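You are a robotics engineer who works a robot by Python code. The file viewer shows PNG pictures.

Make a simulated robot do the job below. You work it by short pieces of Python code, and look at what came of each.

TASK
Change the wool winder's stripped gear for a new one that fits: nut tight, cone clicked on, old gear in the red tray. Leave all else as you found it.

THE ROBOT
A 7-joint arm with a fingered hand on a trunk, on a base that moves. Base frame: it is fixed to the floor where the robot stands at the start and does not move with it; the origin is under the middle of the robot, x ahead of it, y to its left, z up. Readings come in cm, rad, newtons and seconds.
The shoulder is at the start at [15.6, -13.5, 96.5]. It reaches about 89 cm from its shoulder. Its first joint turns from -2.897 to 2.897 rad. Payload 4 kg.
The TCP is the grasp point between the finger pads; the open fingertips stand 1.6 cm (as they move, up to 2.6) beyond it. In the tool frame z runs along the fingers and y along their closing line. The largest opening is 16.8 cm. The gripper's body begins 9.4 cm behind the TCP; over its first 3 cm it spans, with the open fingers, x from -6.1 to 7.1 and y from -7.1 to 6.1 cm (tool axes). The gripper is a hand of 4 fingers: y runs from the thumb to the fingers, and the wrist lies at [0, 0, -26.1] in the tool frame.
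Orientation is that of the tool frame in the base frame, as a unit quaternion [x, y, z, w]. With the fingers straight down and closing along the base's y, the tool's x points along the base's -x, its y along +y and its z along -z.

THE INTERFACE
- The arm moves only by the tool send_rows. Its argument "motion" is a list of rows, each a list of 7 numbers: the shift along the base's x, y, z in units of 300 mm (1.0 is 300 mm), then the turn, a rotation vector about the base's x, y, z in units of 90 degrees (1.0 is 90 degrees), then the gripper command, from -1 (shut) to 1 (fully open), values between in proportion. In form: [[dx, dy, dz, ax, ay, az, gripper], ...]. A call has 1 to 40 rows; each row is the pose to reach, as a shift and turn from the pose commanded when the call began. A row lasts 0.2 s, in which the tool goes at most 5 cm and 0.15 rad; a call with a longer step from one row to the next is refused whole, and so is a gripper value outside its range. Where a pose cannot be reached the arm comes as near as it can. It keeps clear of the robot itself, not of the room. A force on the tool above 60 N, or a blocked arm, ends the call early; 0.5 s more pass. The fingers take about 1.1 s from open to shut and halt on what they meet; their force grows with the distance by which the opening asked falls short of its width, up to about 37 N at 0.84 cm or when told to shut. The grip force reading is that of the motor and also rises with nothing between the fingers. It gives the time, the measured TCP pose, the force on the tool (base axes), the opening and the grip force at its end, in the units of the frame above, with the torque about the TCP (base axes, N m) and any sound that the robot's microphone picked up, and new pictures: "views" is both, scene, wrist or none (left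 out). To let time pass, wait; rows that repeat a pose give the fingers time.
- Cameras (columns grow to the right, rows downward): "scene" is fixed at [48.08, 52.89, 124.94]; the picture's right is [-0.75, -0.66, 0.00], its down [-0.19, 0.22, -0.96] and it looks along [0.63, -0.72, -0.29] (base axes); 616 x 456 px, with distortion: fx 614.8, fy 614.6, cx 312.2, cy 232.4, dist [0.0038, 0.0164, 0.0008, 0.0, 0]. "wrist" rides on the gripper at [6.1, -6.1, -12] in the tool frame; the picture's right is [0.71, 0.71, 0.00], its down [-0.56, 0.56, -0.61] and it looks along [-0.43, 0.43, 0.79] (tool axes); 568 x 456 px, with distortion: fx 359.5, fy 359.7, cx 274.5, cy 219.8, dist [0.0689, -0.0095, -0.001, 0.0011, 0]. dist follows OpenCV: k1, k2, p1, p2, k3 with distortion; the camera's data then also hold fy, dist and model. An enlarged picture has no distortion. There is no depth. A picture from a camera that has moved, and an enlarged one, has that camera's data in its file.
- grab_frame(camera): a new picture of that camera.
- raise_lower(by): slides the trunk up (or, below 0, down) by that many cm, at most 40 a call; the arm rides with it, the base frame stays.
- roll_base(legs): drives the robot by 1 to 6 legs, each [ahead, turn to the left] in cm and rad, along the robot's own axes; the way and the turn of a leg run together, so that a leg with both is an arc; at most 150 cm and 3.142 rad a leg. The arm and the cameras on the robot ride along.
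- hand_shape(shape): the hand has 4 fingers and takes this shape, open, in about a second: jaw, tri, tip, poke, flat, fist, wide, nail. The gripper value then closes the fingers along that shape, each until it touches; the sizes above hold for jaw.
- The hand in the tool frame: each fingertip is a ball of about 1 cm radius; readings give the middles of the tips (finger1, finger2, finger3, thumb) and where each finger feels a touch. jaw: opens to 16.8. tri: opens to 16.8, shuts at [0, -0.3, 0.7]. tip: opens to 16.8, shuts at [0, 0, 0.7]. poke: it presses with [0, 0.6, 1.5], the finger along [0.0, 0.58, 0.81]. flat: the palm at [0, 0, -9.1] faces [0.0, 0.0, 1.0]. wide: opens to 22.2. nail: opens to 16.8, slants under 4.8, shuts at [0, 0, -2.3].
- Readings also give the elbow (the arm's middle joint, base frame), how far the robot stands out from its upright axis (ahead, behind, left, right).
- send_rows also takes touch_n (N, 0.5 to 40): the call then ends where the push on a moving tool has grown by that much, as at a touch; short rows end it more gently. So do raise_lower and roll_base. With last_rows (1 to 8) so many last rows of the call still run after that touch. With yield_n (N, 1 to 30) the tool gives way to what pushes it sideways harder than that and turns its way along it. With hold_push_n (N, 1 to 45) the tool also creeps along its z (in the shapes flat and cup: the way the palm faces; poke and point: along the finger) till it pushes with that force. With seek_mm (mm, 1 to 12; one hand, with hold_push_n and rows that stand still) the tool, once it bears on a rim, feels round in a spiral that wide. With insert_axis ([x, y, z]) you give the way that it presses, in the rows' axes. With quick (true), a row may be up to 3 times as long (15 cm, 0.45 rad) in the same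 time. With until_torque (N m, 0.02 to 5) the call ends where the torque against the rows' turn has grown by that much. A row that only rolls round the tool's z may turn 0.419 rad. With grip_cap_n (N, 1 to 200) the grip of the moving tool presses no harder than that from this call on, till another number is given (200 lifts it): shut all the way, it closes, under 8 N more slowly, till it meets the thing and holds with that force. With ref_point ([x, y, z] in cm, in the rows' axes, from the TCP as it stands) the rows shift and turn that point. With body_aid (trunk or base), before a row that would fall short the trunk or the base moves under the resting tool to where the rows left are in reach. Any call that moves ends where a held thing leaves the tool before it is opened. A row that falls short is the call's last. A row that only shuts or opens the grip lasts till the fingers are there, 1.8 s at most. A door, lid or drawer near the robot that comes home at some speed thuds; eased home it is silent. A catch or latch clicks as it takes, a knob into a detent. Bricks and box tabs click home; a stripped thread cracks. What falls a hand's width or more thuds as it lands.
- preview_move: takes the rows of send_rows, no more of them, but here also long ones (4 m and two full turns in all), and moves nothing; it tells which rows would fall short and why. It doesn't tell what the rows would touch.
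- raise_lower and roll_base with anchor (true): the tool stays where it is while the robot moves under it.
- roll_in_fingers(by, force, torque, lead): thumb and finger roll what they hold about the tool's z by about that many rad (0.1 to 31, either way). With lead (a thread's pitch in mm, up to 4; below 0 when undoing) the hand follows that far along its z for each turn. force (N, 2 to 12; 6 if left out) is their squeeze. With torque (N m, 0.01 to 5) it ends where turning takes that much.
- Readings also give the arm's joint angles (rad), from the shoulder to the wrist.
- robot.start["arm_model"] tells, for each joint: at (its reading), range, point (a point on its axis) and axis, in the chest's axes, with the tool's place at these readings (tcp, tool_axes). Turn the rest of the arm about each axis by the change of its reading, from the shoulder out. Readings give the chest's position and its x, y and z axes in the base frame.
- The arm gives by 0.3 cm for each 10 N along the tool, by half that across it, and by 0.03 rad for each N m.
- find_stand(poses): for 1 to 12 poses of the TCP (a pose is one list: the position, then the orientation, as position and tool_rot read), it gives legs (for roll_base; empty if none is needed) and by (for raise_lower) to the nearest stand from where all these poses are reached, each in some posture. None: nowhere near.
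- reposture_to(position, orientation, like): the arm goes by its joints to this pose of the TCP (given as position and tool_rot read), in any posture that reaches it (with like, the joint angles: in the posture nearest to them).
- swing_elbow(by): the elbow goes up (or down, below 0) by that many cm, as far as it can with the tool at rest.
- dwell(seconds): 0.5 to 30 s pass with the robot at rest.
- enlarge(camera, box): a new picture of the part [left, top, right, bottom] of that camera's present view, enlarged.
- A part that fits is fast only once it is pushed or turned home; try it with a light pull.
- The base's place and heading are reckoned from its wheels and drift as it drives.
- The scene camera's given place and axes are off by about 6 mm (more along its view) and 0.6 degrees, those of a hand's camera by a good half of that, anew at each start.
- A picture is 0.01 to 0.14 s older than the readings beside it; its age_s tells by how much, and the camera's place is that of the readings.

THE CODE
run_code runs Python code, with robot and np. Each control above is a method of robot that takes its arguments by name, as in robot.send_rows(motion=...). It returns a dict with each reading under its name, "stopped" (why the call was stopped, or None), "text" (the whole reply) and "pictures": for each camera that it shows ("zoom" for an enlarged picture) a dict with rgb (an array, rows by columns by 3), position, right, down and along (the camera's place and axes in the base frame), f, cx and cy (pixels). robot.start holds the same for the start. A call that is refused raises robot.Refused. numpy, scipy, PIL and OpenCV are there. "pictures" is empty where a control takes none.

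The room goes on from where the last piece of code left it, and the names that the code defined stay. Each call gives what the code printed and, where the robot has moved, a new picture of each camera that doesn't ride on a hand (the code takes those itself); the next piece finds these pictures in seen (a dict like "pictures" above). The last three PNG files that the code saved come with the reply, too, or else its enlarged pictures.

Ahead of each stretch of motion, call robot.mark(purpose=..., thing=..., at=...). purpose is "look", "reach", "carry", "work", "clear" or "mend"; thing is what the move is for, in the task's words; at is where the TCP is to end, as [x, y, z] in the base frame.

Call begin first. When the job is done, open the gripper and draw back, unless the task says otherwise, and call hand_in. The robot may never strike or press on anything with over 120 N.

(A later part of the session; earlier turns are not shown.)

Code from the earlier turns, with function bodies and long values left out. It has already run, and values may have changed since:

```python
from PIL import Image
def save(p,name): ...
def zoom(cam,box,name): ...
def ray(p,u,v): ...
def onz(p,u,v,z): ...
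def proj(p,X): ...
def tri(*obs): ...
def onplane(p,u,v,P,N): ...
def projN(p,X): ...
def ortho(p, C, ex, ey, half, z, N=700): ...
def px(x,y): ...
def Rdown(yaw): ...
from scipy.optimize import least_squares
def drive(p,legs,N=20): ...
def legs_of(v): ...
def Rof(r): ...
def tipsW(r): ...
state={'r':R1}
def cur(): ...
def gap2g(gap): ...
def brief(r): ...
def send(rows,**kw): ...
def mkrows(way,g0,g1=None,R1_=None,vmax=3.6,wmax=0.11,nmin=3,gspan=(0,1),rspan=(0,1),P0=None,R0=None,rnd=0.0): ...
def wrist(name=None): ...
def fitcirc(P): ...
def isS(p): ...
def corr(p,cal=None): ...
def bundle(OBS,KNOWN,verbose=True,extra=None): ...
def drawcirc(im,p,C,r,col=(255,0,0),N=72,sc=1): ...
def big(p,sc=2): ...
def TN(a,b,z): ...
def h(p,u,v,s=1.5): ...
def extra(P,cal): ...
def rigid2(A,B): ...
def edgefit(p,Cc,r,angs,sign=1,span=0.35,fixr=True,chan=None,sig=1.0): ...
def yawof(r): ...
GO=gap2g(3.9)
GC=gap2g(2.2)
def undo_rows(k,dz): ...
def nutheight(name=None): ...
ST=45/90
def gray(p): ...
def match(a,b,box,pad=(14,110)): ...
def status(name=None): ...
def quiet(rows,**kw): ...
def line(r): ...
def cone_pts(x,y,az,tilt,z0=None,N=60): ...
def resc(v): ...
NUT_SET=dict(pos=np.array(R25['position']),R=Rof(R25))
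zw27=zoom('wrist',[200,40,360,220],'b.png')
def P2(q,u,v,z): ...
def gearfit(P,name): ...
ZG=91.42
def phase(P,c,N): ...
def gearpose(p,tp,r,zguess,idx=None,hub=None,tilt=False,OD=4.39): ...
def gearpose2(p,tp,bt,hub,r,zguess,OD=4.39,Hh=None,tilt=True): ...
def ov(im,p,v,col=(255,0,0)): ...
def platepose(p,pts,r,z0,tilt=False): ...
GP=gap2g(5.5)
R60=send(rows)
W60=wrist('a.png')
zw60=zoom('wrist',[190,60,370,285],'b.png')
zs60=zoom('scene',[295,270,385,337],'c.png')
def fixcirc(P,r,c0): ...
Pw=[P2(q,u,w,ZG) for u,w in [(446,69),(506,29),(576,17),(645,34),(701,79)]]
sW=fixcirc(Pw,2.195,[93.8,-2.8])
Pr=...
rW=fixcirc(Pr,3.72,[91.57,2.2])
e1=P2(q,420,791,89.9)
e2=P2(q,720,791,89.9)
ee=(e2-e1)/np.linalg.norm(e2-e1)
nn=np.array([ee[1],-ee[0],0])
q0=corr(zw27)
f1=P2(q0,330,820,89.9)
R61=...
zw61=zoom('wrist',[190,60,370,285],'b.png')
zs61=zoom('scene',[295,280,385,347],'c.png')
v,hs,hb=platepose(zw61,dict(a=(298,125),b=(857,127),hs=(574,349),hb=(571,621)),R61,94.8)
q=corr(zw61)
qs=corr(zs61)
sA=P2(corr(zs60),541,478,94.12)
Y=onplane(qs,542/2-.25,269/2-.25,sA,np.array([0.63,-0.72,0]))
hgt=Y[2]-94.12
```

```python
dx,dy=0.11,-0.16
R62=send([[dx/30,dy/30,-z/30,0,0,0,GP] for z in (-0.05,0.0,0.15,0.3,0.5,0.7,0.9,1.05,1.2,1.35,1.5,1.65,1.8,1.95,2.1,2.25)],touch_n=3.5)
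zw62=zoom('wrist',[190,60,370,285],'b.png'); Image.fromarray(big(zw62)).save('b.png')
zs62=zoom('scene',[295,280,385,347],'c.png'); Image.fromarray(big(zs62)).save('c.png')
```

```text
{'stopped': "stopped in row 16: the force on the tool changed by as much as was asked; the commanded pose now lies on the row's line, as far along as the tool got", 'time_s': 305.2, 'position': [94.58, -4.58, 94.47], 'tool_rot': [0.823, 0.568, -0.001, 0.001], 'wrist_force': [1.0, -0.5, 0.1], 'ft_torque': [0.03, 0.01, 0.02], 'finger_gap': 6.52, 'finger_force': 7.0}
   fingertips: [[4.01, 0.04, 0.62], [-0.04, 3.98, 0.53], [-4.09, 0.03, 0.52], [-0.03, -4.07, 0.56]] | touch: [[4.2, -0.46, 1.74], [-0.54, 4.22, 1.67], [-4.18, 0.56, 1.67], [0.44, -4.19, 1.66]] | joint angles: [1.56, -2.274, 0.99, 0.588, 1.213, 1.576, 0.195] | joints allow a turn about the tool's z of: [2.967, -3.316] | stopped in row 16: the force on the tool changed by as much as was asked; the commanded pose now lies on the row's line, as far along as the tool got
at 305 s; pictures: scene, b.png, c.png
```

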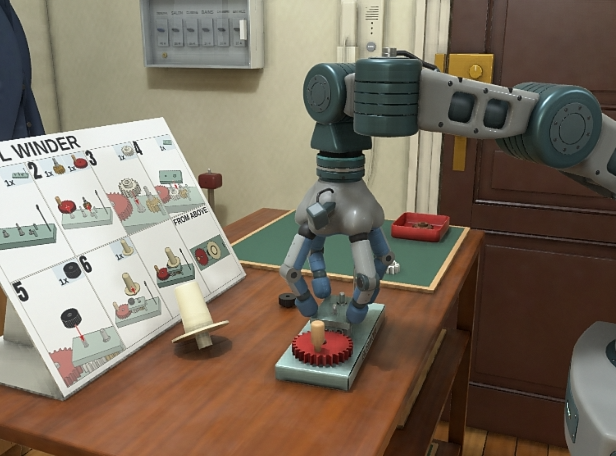

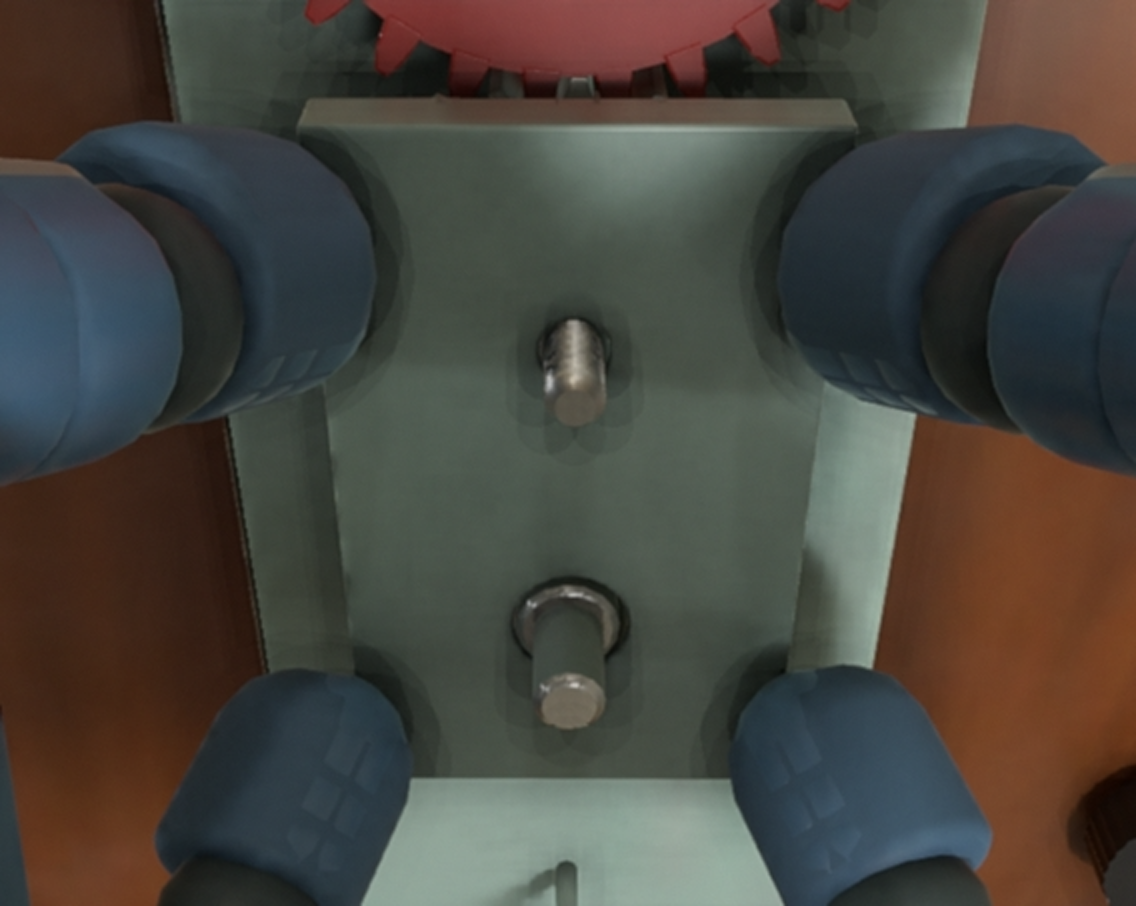

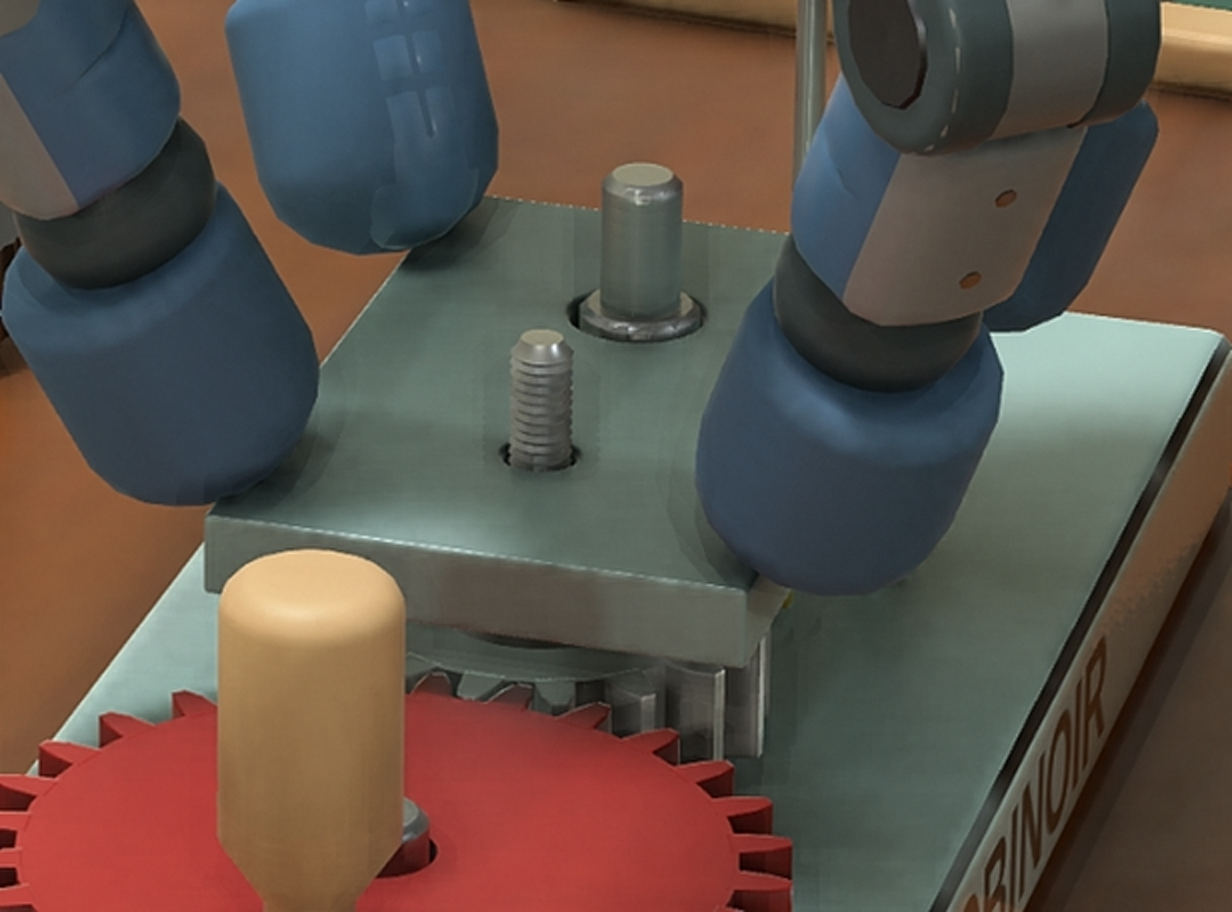

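```python
robot.mark(purpose='clear',thing='cover plate',at=[94.6,-4.6,104])
R63=send([[0,0,0,0,0,0,gap2g(8.5)],[0,0,0,0,0,0,gap2g(10)],[0,0,0,0,0,0,gap2g(10)]])
NS=NUT_SET['pos']
robot.mark(purpose='reach',thing='nut',at=[NS[0],NS[1],89.6])
p,_=cur()
rows=mkrows([[p[0],p[1],104.2],[NS[0],NS[1],104.2],[NS[0],NS[1],101]],gap2g(10),1.0,R1_=Rdown(17),vmax=3.0,rnd=1.8,rspan=(0.4,1),gspan=(0.4,1))
R64=send(rows)
if not R64['stopped']:
    r=robot.hand_shape(shape='tip'); state['r']=r; R64=r; brief(r)
W64=wrist('a.png')
zw64=zoom('wrist',[230,50,330,150],'b.png')
zs64=zoom('scene',[300,285,380,344],'c.png'); Image.fromarray(big(zs64)).save('c.png')
```

```text
{'stopped': None, 'time_s': 306.7, 'position': [94.58, -4.58, 94.48], 'tool_rot': [0.824, 0.567, 0.0, 0.002], 'wrist_force': [-1.0, 0.6, 0.7], 'ft_torque': [0.0, 0.01, 0.01], 'finger_gap': 10.01, 'finger_force': 0.1}
   mean force: [0.13, -0.04, 0.02] | fingertips: [[5.93, -0.07, 0.73], [0.0, 5.83, 0.68], [-5.88, 0.04, 0.69], [0.01, -5.91, 0.69]] | joint angles: [1.56, -2.272, 0.988, 0.59, 1.213, 1.574, 0.197] | joints allow a turn about the tool's z of: [2.967, -3.316]
{'stopped': None, 'time_s': 310.0, 'position': [108.17, -8.92, 100.94], 'tool_rot': [0.597, 0.802, -0.002, -0.002], 'wrist_force': [1.7, 4.3, 1.2], 'ft_torque': [-0.05, 0.11, -0.39], 'finger_gap': 16.8, 'finger_force': 0.0}
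   fingertips: [[9.43, 0.05, 0.75], [0.07, 9.28, 0.72], [-9.36, 0.05, 0.68], [0.02, -9.09, 0.81]] | touch: [-, -, -, [-0.58, -9.71, 0.85]] | joint angles: [1.089, -1.504, 0.702, 0.869, 0.576, 1.587, -0.115] | joints allow a turn about the tool's z of: [3.84, -4.538]
{'stopped': None, 'time_s': 310.9, 'position': [108.18, -8.95, 100.94], 'tool_rot': [0.598, 0.801, 0.0, -0.002], 'wrist_force': [2.0, 4.7, 1.1], 'ft_torque': [0.01, 0.1, -0.42], 'finger_gap': 16.74, 'finger_force': 0.1}
   fingertips: [[12.21, -0.09, -1.13], [0.07, 9.28, 0.72], [-12.22, 0.01, -1.07], [0.02, -9.09, 0.81]] | touch: [-, -, -, [-0.59, -9.76, 0.89]] | joint angles: [1.093, -1.51, 0.703, 0.866, 0.578, 1.587, -0.115]
at 311 s; pictures: scene, a.png, b.png, c.png
```

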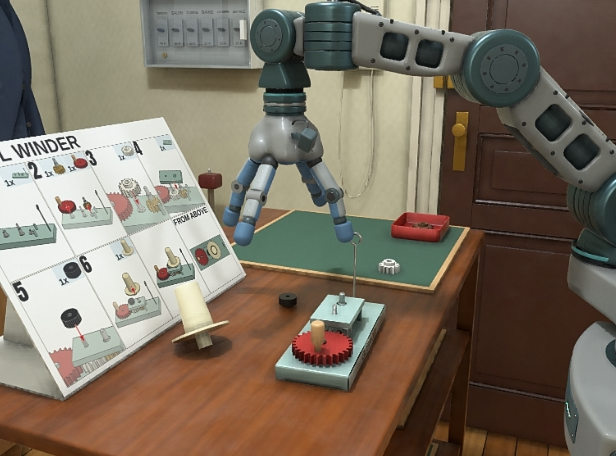

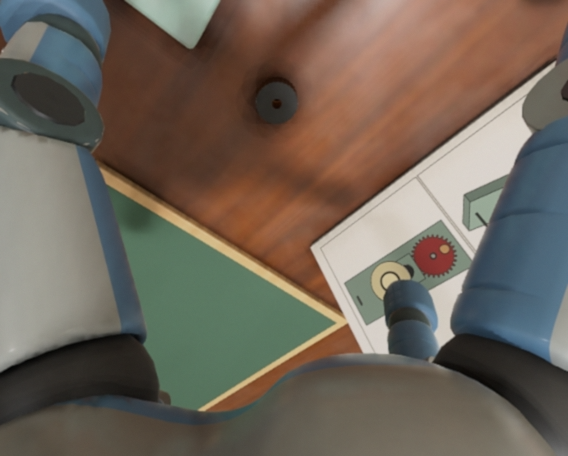

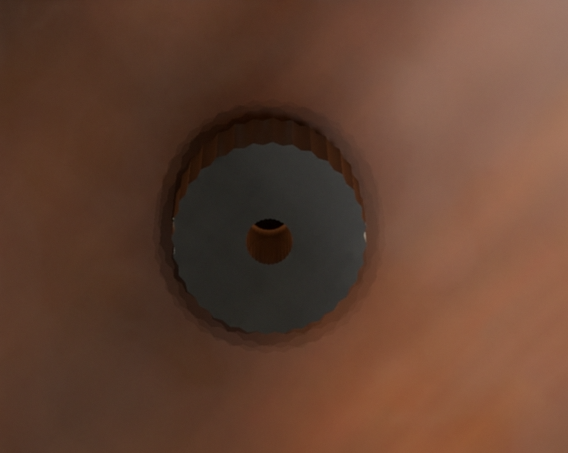

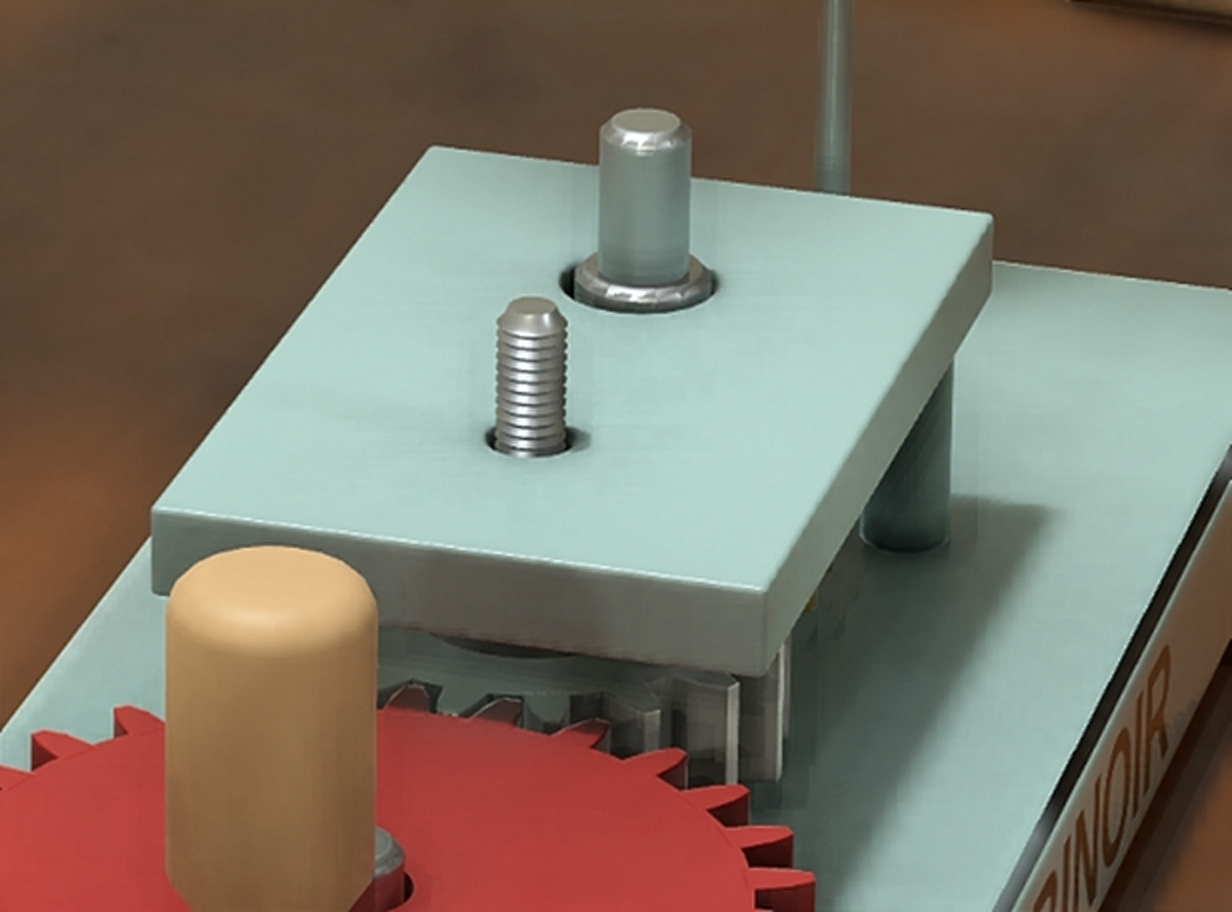

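```python
q=corr(zw64); Nn=onz(q,269,240,89.42); print(Nn)
R65=send([[0,0,0,0,0,0,gap2g(4.8)]])
p,_=cur()
rows=mkrows([[Nn[0],Nn[1],91.2]],gap2g(4.8),gap2g(4.4),vmax=2.0)
R66=send(rows)
zw66=zoom('wrist',[200,100,360,280],'b.png')
e=edgefit(zw66,[Nn[0],Nn[1],89.42],1.37,np.arange(-85,86,5)+yawof(R66)-45,fixr=False); print(e,tipsW(R66)[[1,3]].mean(0))
im=big(zw66); drawcirc(im,zw66,e[0],1.37,sc=2); Image.fromarray(im).save('b.png')
```

```text
[108.05  -9.07  89.42]
{'stopped': None, 'time_s': 313.3, 'position': [108.12, -9.1, 100.88], 'tool_rot': [0.595, 0.804, 0.0, -0.001], 'wrist_force': [-0.3, 0.1, 0.1], 'ft_torque': [-0.02, -0.05, 0.01], 'finger_gap': 4.73, 'finger_force': 0.1}
   mean force: [0.26, 0.72, 0.09] | fingertips: [[12.42, -0.04, -1.15], [-0.02, 3.28, 0.69], [-12.46, 0.06, -1.27], [0.06, -3.26, 0.72]] | joint angles: [1.1, -1.515, 0.703, 0.869, 0.574, 1.583, -0.122] | joints allow a turn about the tool's z of: [3.84, -4.538]
{'stopped': None, 'time_s': 315.1, 'position': [107.98, -9.03, 90.99], 'tool_rot': [0.595, 0.804, 0.0, -0.001], 'wrist_force': [0.0, 0.2, 0.5], 'ft_torque': [0.01, 0.01, 0.0], 'finger_gap': 4.34, 'finger_force': 0.0}
   fingertips: [[12.45, 0.01, -1.29], [-0.03, 3.03, 0.59], [-12.46, 0.06, -1.27], [0.08, -3.08, 0.71]] | joint angles: [1.431, -1.845, 1.129, 0.443, 0.635, 1.581, -0.183] | joints allow a turn about the tool's z of: [3.84, -4.538]
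(array([108.15,  -9.02,  89.42]), np.float64(1.526477371206906), 0.059910815058892064) [107.95  -9.01  90.34]
at 315 s; pictures: scene, b.png
```

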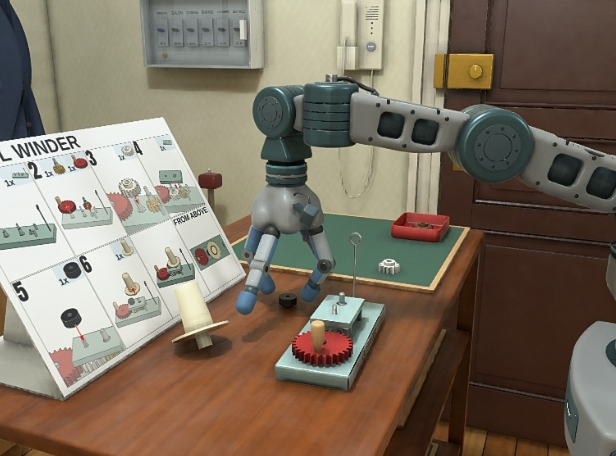

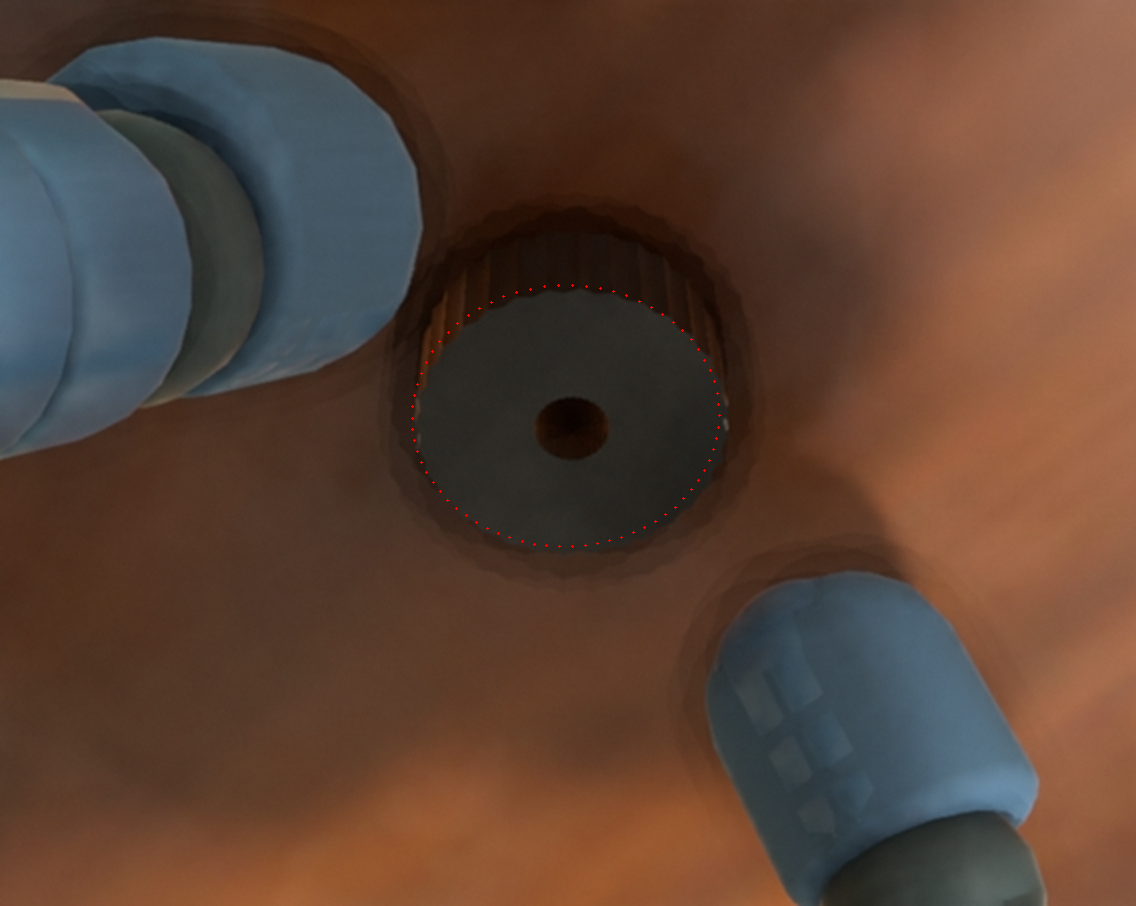

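```python
q=corr(zw66); Nn=P2(q,572,428,89.42); d=Nn-tipsW(R66)[[1,3]].mean(0); print(Nn,d,Rof(R66).inv().apply(d), np.linalg.norm(P2(q,418,428,89.42)-P2(q,727,428,89.42)))
R67=send([[d[0]*0.7/30,d[1]*0.7/30,-z/30,0,0,0,gap2g(4.0)] for z in (0.35,0.7,0.95,1.15,1.3,1.42,1.54,1.66,1.78)],touch_n=2.5)
zw67=zoom('wrist',[200,100,360,280],'b.png'); Image.fromarray(big(zw67)).save('b.png')
```

```text
[108.23  -8.99  89.42] [ 0.28  0.02 -0.92] [-0.06  0.28  0.92] 2.7671664080379315
{'stopped': "stopped in row 9: the force on the tool changed by as much as was asked; the commanded pose now lies on the row's line, as far along as the tool got", 'time_s': 317.5, 'position': [108.15, -8.98, 89.77], 'tool_rot': [0.594, 0.804, 0.0, -0.001], 'wrist_force': [-0.5, 0.6, 0.4], 'ft_torque': [0.02, 0.03, 0.01], 'finger_gap': 4.04, 'finger_force': 0.0}
   fingertips: [[12.45, 0.01, -1.29], [-0.11, 2.91, 0.6], [-12.24, -0.04, -1.14], [0.04, -2.92, 0.78]] | touch: [-, [-0.1, 3.02, 1.8], -, [-0.1, -3.14, 1.73]] | joint angles: [1.442, -1.854, 1.183, 0.389, 0.635, 1.581, -0.188] | joints allow a turn about the tool's z of: [3.84, -4.538] | stopped in row 9: the force on the tool changed by as much as was asked; the commanded pose now lies on the row's line, as far along as the tool got
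at 317 s; pictures: scene, b.png
```

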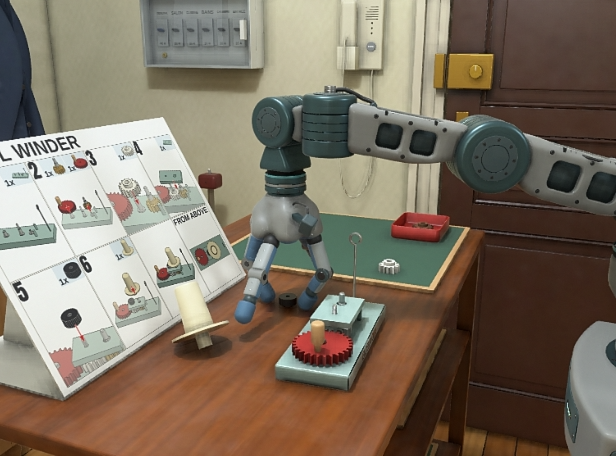

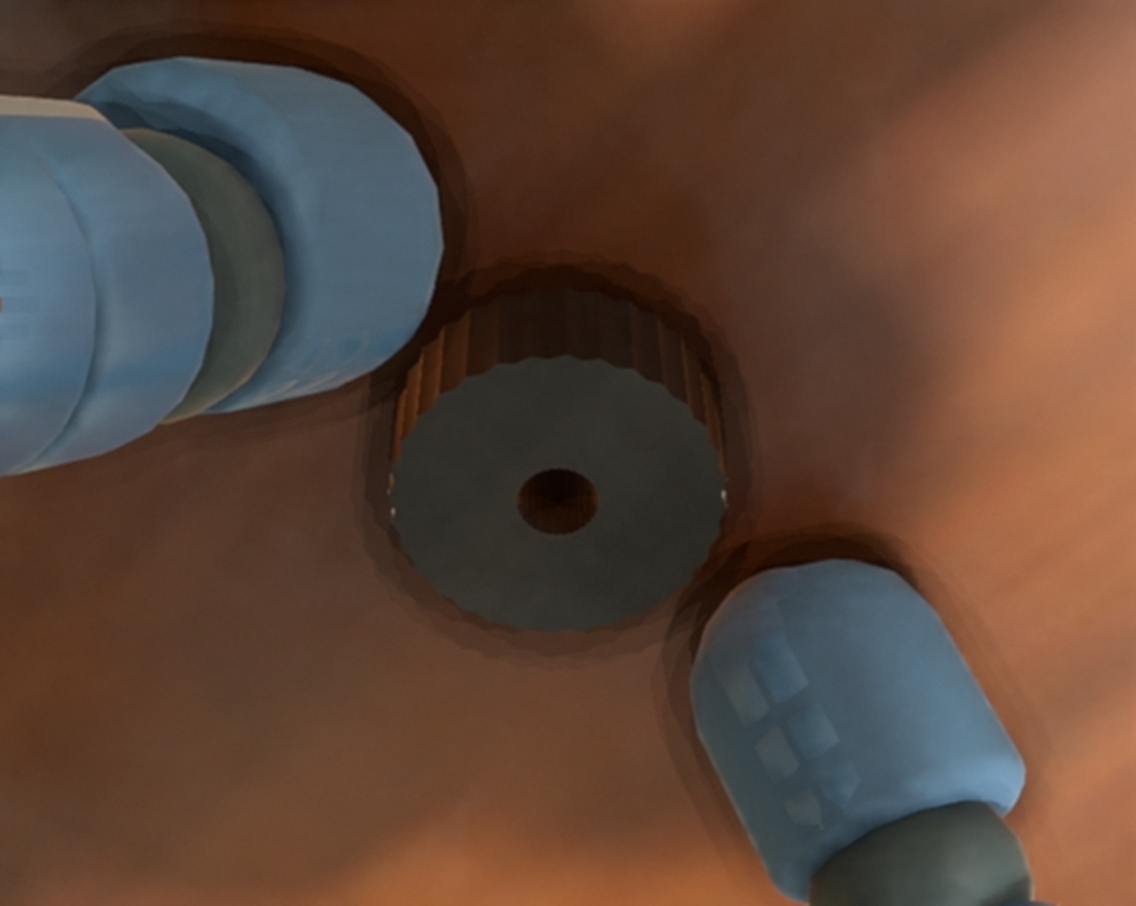

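```python
q=corr(zw67); Nn=P2(q,558,501,89.42); print(Rof(R67).inv().apply(Nn-R67['position']), np.linalg.norm(P2(q,391,501,89.42)-P2(q,725,501,89.42)))
R68=send([[0,0,0.02/30,0,0,0,gap2g(3.2)],[0,0,0.02/30,0,0,0,GC]],grip_cap_n=8)
robot.mark(purpose='carry',thing='nut',at=[93.85,-2.85,95.2])
R69=send([[0,0,d/30,0,0,0,GC] for d in (0.4,1.2,2.2,3.2)])
zw69=zoom('wrist',[200,100,360,280],'b.png'); Image.fromarray(big(zw69)).save('b.png')
zs69=zoom('scene',[255,255,325,307],'c.png')
```

```text
[-0.02 -0.05  0.35] 2.7639904716534915
{'stopped': 'stopped in row 1: the held thing left the tool; the commanded pose is now the measured one', 'time_s': 318.5, 'position': [108.18, -9.0, 89.73], 'tool_rot': [0.595, 0.804, 0.0, -0.001], 'wrist_force': [0.4, -0.2, 0.0], 'ft_torque': [0.0, -0.02, 0.0], 'finger_gap': 3.23, 'finger_force': 8.5}
   fingertips: [[12.04, 0.02, -0.87], [-0.01, 2.01, 0.46], [-11.98, -0.02, -0.91], [0.03, -2.29, 0.5]] | touch: [-, [-0.02, 1.22, 0.38], -, [-0.02, -1.34, 0.48]] | joint angles: [1.443, -1.854, 1.185, 0.387, 0.635, 1.581, -0.188] | joints allow a turn about the tool's z of: [3.84, -4.538] | stopped in row 1: the held thing left the tool; the commanded pose is now the measured one
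{'stopped': None, 'time_s': 319.8, 'position': [108.23, -9.05, 92.8], 'tool_rot': [0.595, 0.804, 0.0, -0.001], 'wrist_force': [0.9, 0.3, -0.4], 'ft_torque': [-0.01, 0.01, 0.02], 'finger_gap': 2.9, 'finger_force': 7.8}
   fingertips: [[9.76, -0.02, 0.42], [-0.02, 1.92, 0.5], [-9.81, -0.06, 0.45], [0.07, -2.08, 0.5]] | touch: [-, [-0.05, 1.19, 0.56], -, [0.03, -1.44, 0.5]] | joint angles: [1.388, -1.799, 1.063, 0.51, 0.623, 1.581, -0.175] | joints allow a turn about the tool's z of: [3.84, -4.538]
at 320 s; pictures: scene, b.png, c.png
```

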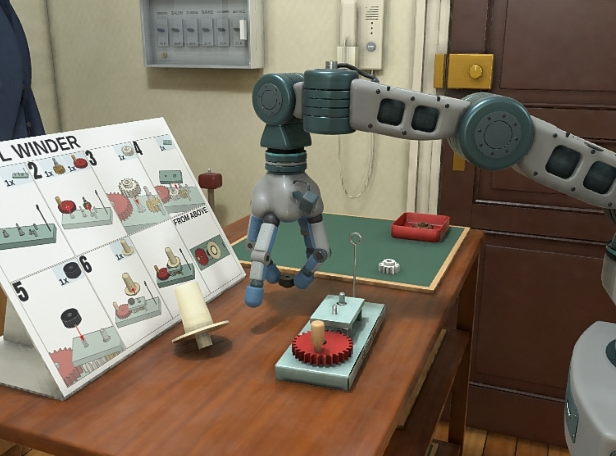

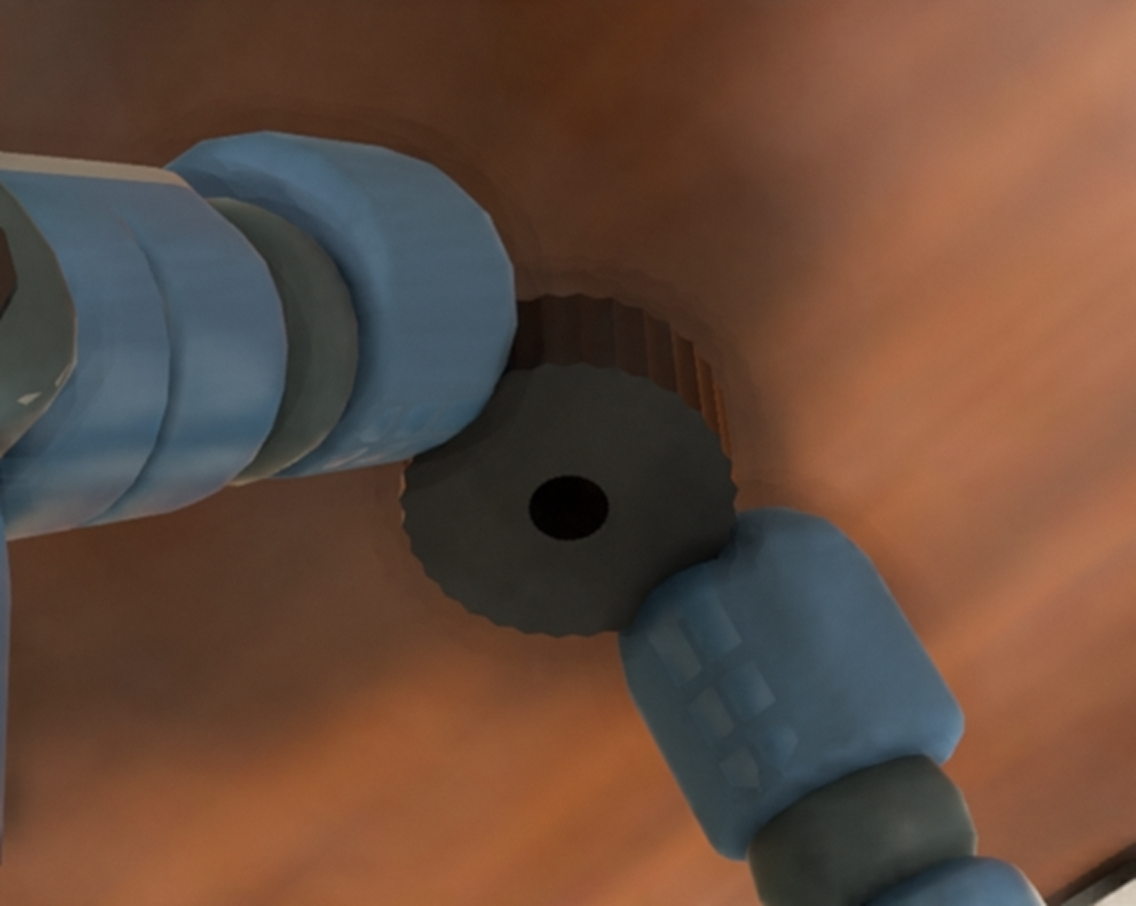

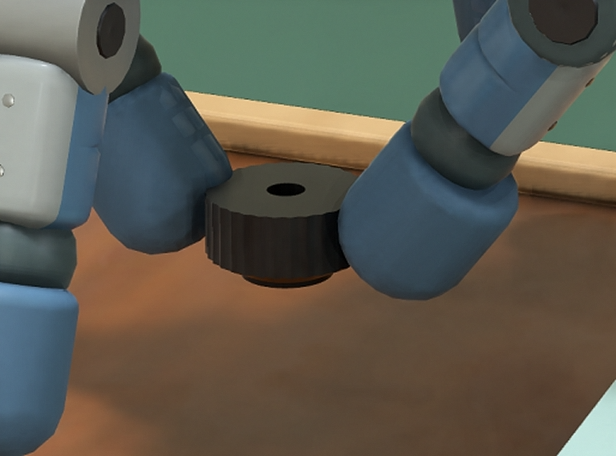

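```python
p,_=cur()
rows=mkrows([[p[0],p[1],104.8],[93.85,-2.85,104.8],[93.85,-2.85,96.6]],GC,R1_=Rdown(5),vmax=3.0,rnd=2.2,rspan=(0.3,0.7))
pv=robot.preview_move(motion=[[float(x) for x in w] for w in rows])['text']; print(len(rows),pv); assert 'every row' in pv
R70=send(rows)
zw70=zoom('wrist',[200,90,360,270],'b.png'); Image.fromarray(big(zw70)).save('b.png')
zs70=zoom('scene',[308,278,368,322],'c.png'); Image.fromarray(big(zs70)).save('c.png')
```

```text
15 every row is in reach
fingertips at the last pose, as now bent (base frame): [[93.0, 7.0, 96.2], [95.7, -2.6, 96.2], [94.7, -12.5, 96.2], [91.7, -2.9, 96.2]]
{'stopped': None, 'time_s': 323.3, 'position': [93.81, -2.69, 96.61], 'tool_rot': [0.675, 0.738, 0.0, 0.0], 'wrist_force': [0.3, 0.2, 0.0], 'ft_torque': [0.03, 0.0, 0.0], 'finger_gap': 2.79, 'finger_force': 8.4}
   fingertips: [[9.71, -0.01, 0.49], [0.02, 2.03, 0.46], [-9.68, -0.02, 0.5], [0.07, -2.08, 0.5]] | touch: [-, [-0.07, 1.18, 0.47], -, [0.01, -1.28, 0.44]] | joint angles: [1.52, -2.253, 0.899, 0.675, 0.948, 1.58, 0.03] | joints allow a turn about the tool's z of: [3.316, -5.061]
at 323 s; pictures: scene, b.png, c.png
```

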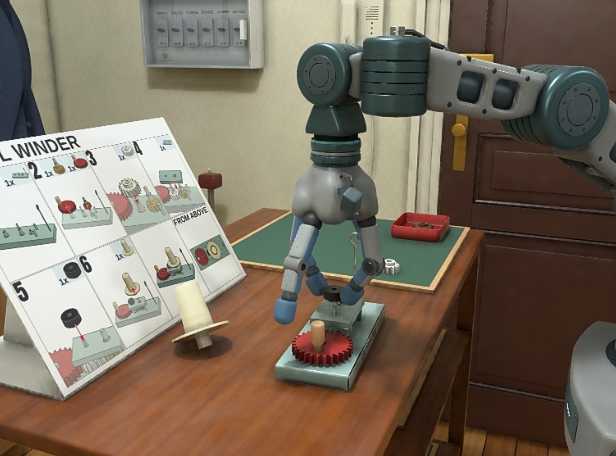

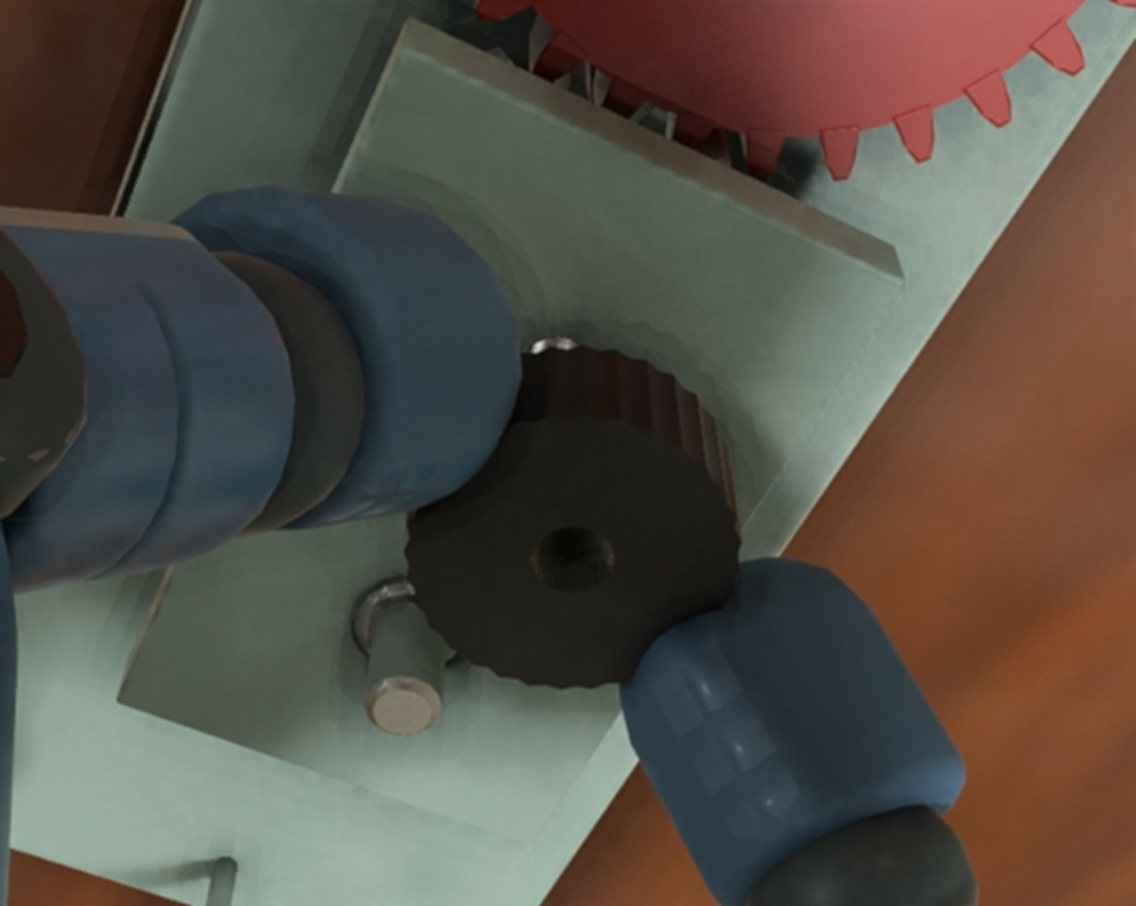

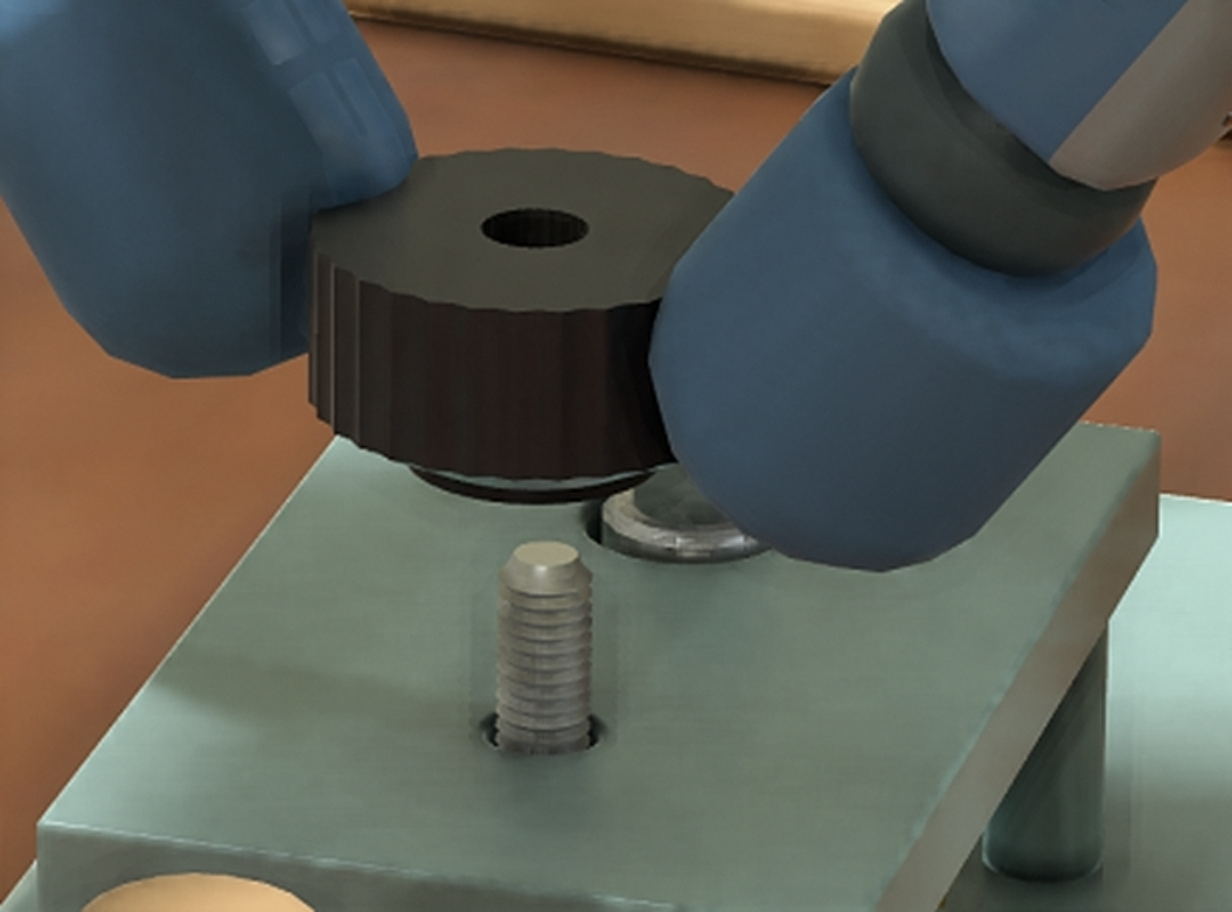

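```python
v,hs,hb=platepose(zw70,dict(a=(402,48),b=(905,280),d=(118,700),c=(537,848)),R70,92.87)
q=corr(zw70); dzw=v[2]-92.87
spW=P2(q,403,710,94.35+dzw); azw=np.radians(-65.95); stW=spW-3.5*np.array([np.cos(azw),np.sin(azw),0]); stW[2]=94.12+dzw; print('stud',stW,'from plate',hs)
qs=corr(zs70); stS=P2(qs,546,555,94.12)
s=least_squares(lambda d:np.r_[proj(q,stW+d)*2+.5-(573,560),proj(qs,stS+d)*2+.5-(535,228)],[0,0,2]); print('nut top - stud top',s.x,s.fun)
print('nut in tool',Rof(R70).inv().apply(stW+s.x-R70['position']))
im=big(zs70)
for dz_,r_ in ((0,1.385),(-1.1,1.385),(-1.5,0.9)): drawcirc(im,zs70,stS+s.x+[0,0,dz_],r_,sc=2)
Image.fromarray(im).save('a.png')
```

```text
plate [94.76 -4.65 92.72] minus tcp [ 0.95 -1.96 -3.89] az -65.51 tilt [ 0. -0.] hs [93.99 -2.96 92.72] hb [95.44 -6.14 92.72] rms 1.37
stud [93.98 -3.   93.97] from plate [93.99 -2.96 92.72]
nut top - stud top [-0.03  0.2   2.21] [-3.98 -1.33 -2.99 -0.66]
nut in tool [-0.12  0.13  0.43]
at 323 s; pictures: a.png
```

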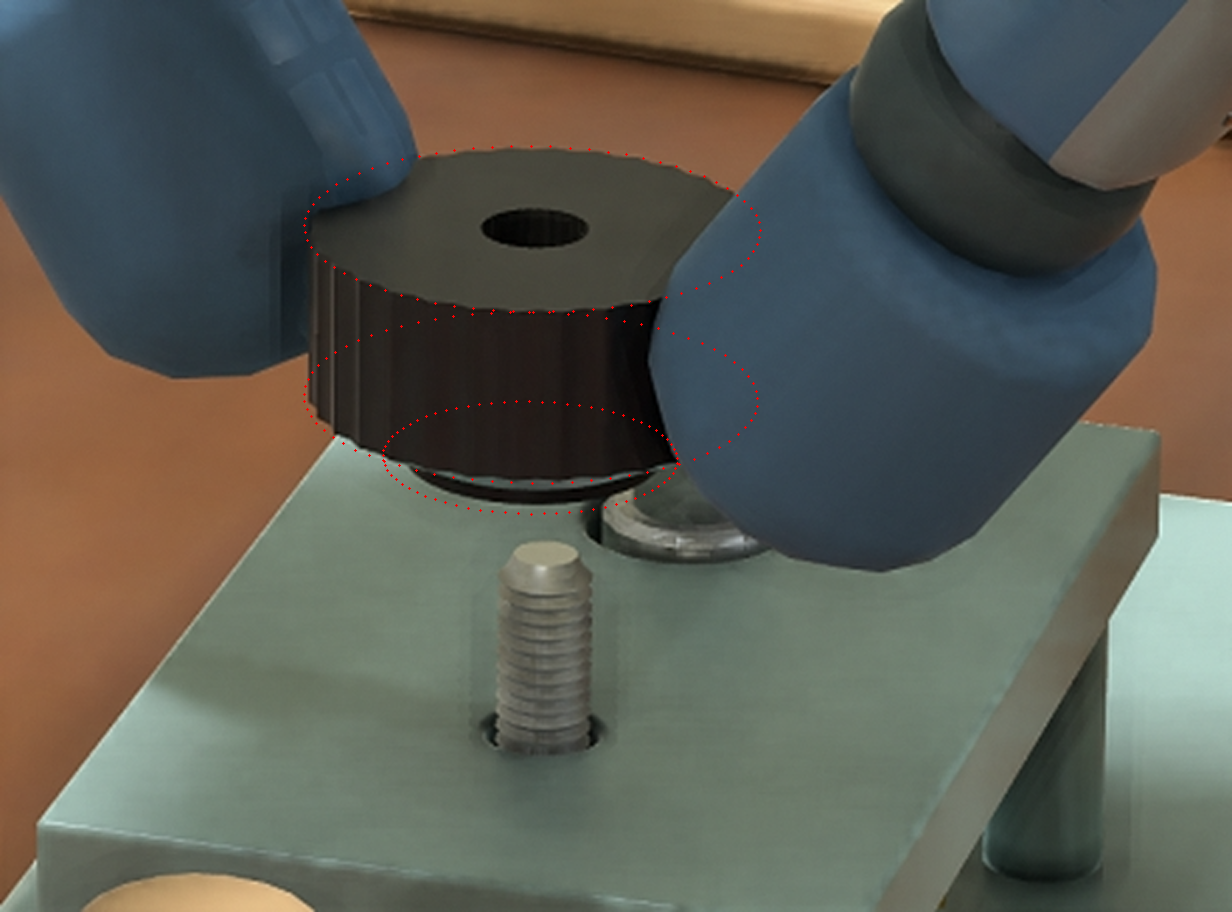

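```python
dx,dy=0.02,-0.17
R71=send([[dx/30,dy/30,-z/30,0,0,0,GC] for z in (0.2,0.45,0.6,0.72,0.84,0.96,1.1,1.25,1.4,1.52,1.64,1.76,1.88)],touch_n=3)
zw71=zoom('wrist',[200,90,360,270],'b.png'); Image.fromarray(big(zw71)).save('b.png')
p,s=status('c.png'); print(s)
```

```text
{'stopped': "stopped in row 13: the force on the tool changed by as much as was asked; the commanded pose now lies on the row's line, as far along as the tool got", 'time_s': 326.7, 'position': [93.76, -2.93, 95.04], 'tool_rot': [0.674, 0.739, 0.0, 0.0], 'wrist_force': [-0.8, 1.9, 0.6], 'ft_torque': [0.02, -0.01, 0.01], 'finger_gap': 2.83, 'finger_force': 8.3}
   fingertips: [[9.71, -0.01, 0.49], [0.02, 1.92, 0.51], [-9.68, -0.02, 0.5], [0.07, -2.08, 0.5]] | touch: [-, [-0.01, 1.19, 0.5], -, [-0.02, -1.42, 0.45]] | joint angles: [1.587, -2.304, 0.967, 0.607, 0.962, 1.58, 0.0] | joints allow a turn about the tool's z of: [3.316, -2.967] | stopped in row 13: the force on the tool changed by as much as was asked; the commanded pose now lies on the row's line, as far along as the tool got
{'rise_mm': 3.48, 'nutdx': 0.9, 'c': 0.98, 'wx': 0.8, 'wy': 0.0, 'wc': 0.96}
at 327 s; pictures: scene, b.png, c.png
```

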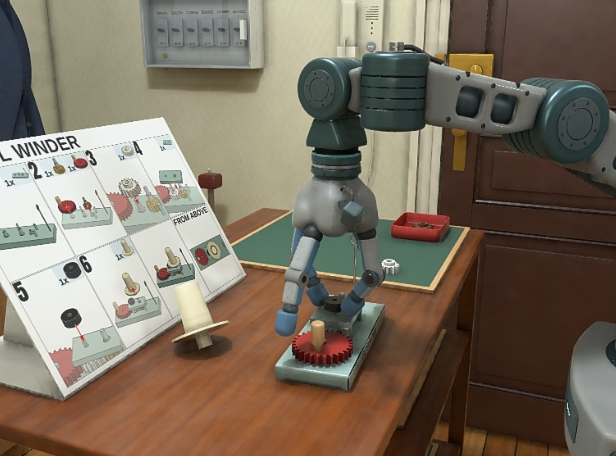

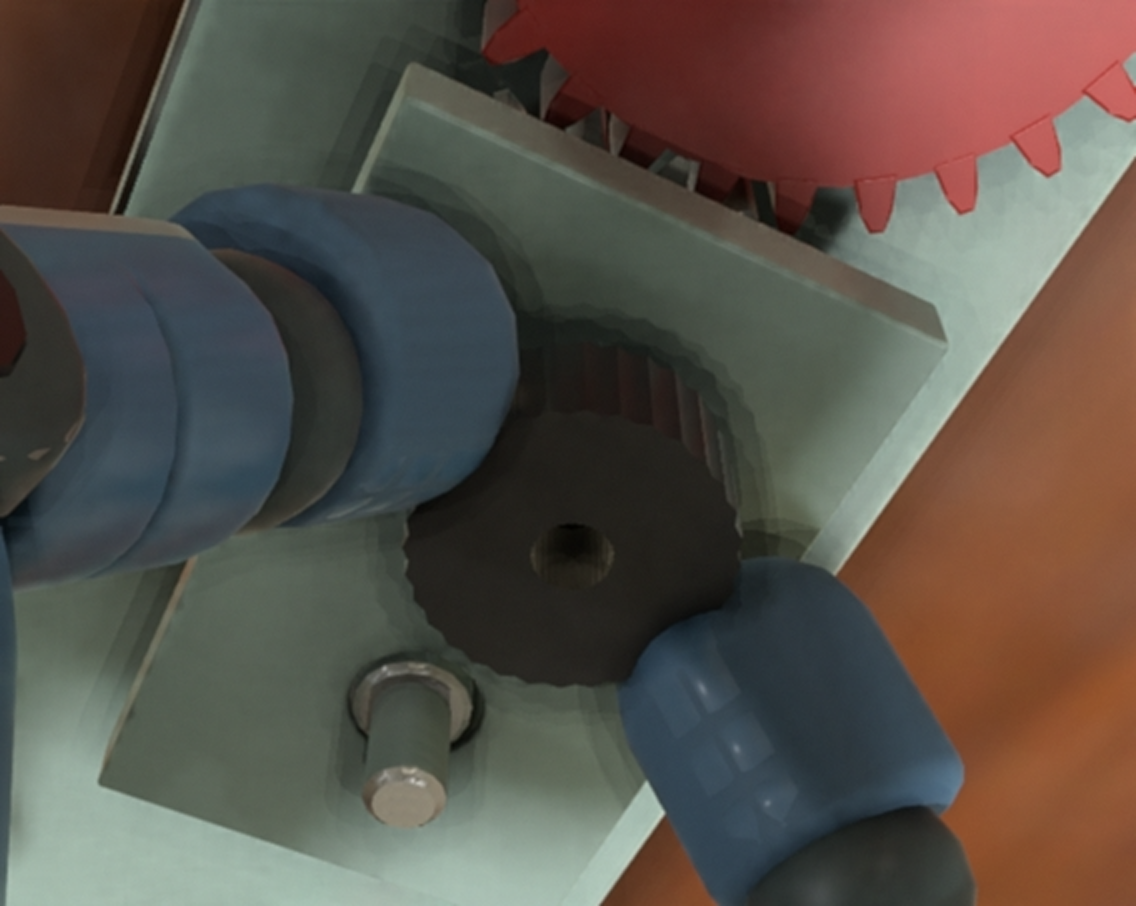

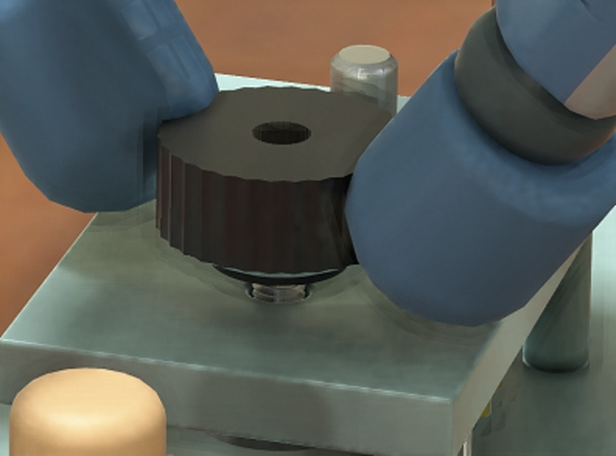

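```python
robot.mark(purpose='work',thing='nut',at=[93.85,-2.85,94.7])
A0=(yawof(R71)+32)/90
r=quiet([[0,0.02/30,-0.06/30,0,0,0,GC]]+[[0,0.04/30,-0.12/30,0,0,-A0*k/3,GC] for k in (1,2,3)],until_torque=0.25)
p,s=status('a.png'); print(line(r),s)
def do_rows(k,dz,press):
    rows=[]; z=0
    for i in range(k):
        rows.append([0,0,z/30,0,0,0,GO])
        rows+= [[0,0,(z+press)/30,0,0,ST/2,GO],[0,0,(z+press)/30,0,0,ST,GO],[0,0,(z+press)/30,0,0,ST,GC]]
        rows+= [[0,0,(z-dz/2)/30,0,0,ST/2,GC],[0,0,(z-dz)/30,0,0,0,GC]]; z-=dz
    return rows
if not r['stopped']:
    r=quiet(do_rows(3,0.0125,0.12)); p,s=status('b.png'); print(line(r),s)
zw72=zoom('wrist',[200,100,360,280],'c.png')
```

```text
t=327.8 pos=[93.78, -2.97, 95.0] yaw=-32.4 F=[-0.5, 0.4, 1.3] gap=2.83 f=7.9 j=[-2.225, 0.969, 0.606, 1.239]   {'rise_mm': 7.55, 'nutdx': -9.5, 'c': 0.49, 'wx': 1.0, 'wy': 0.2, 'wc': 0.91}
t=336.3 pos=[93.66, -2.98, 94.83] yaw=-32.5 F=[-2.8, -1.2, 0.7] gap=2.61 f=8.1 j=[-2.231, 0.977, 0.593, 1.281]   {'rise_mm': 7.49, 'nutdx': -9.4, 'c': 0.5, 'wx': 1.0, 'wy': 0.5, 'wc': 0.87}
at 336 s; pictures: scene, a.png, b.png, c.png
```

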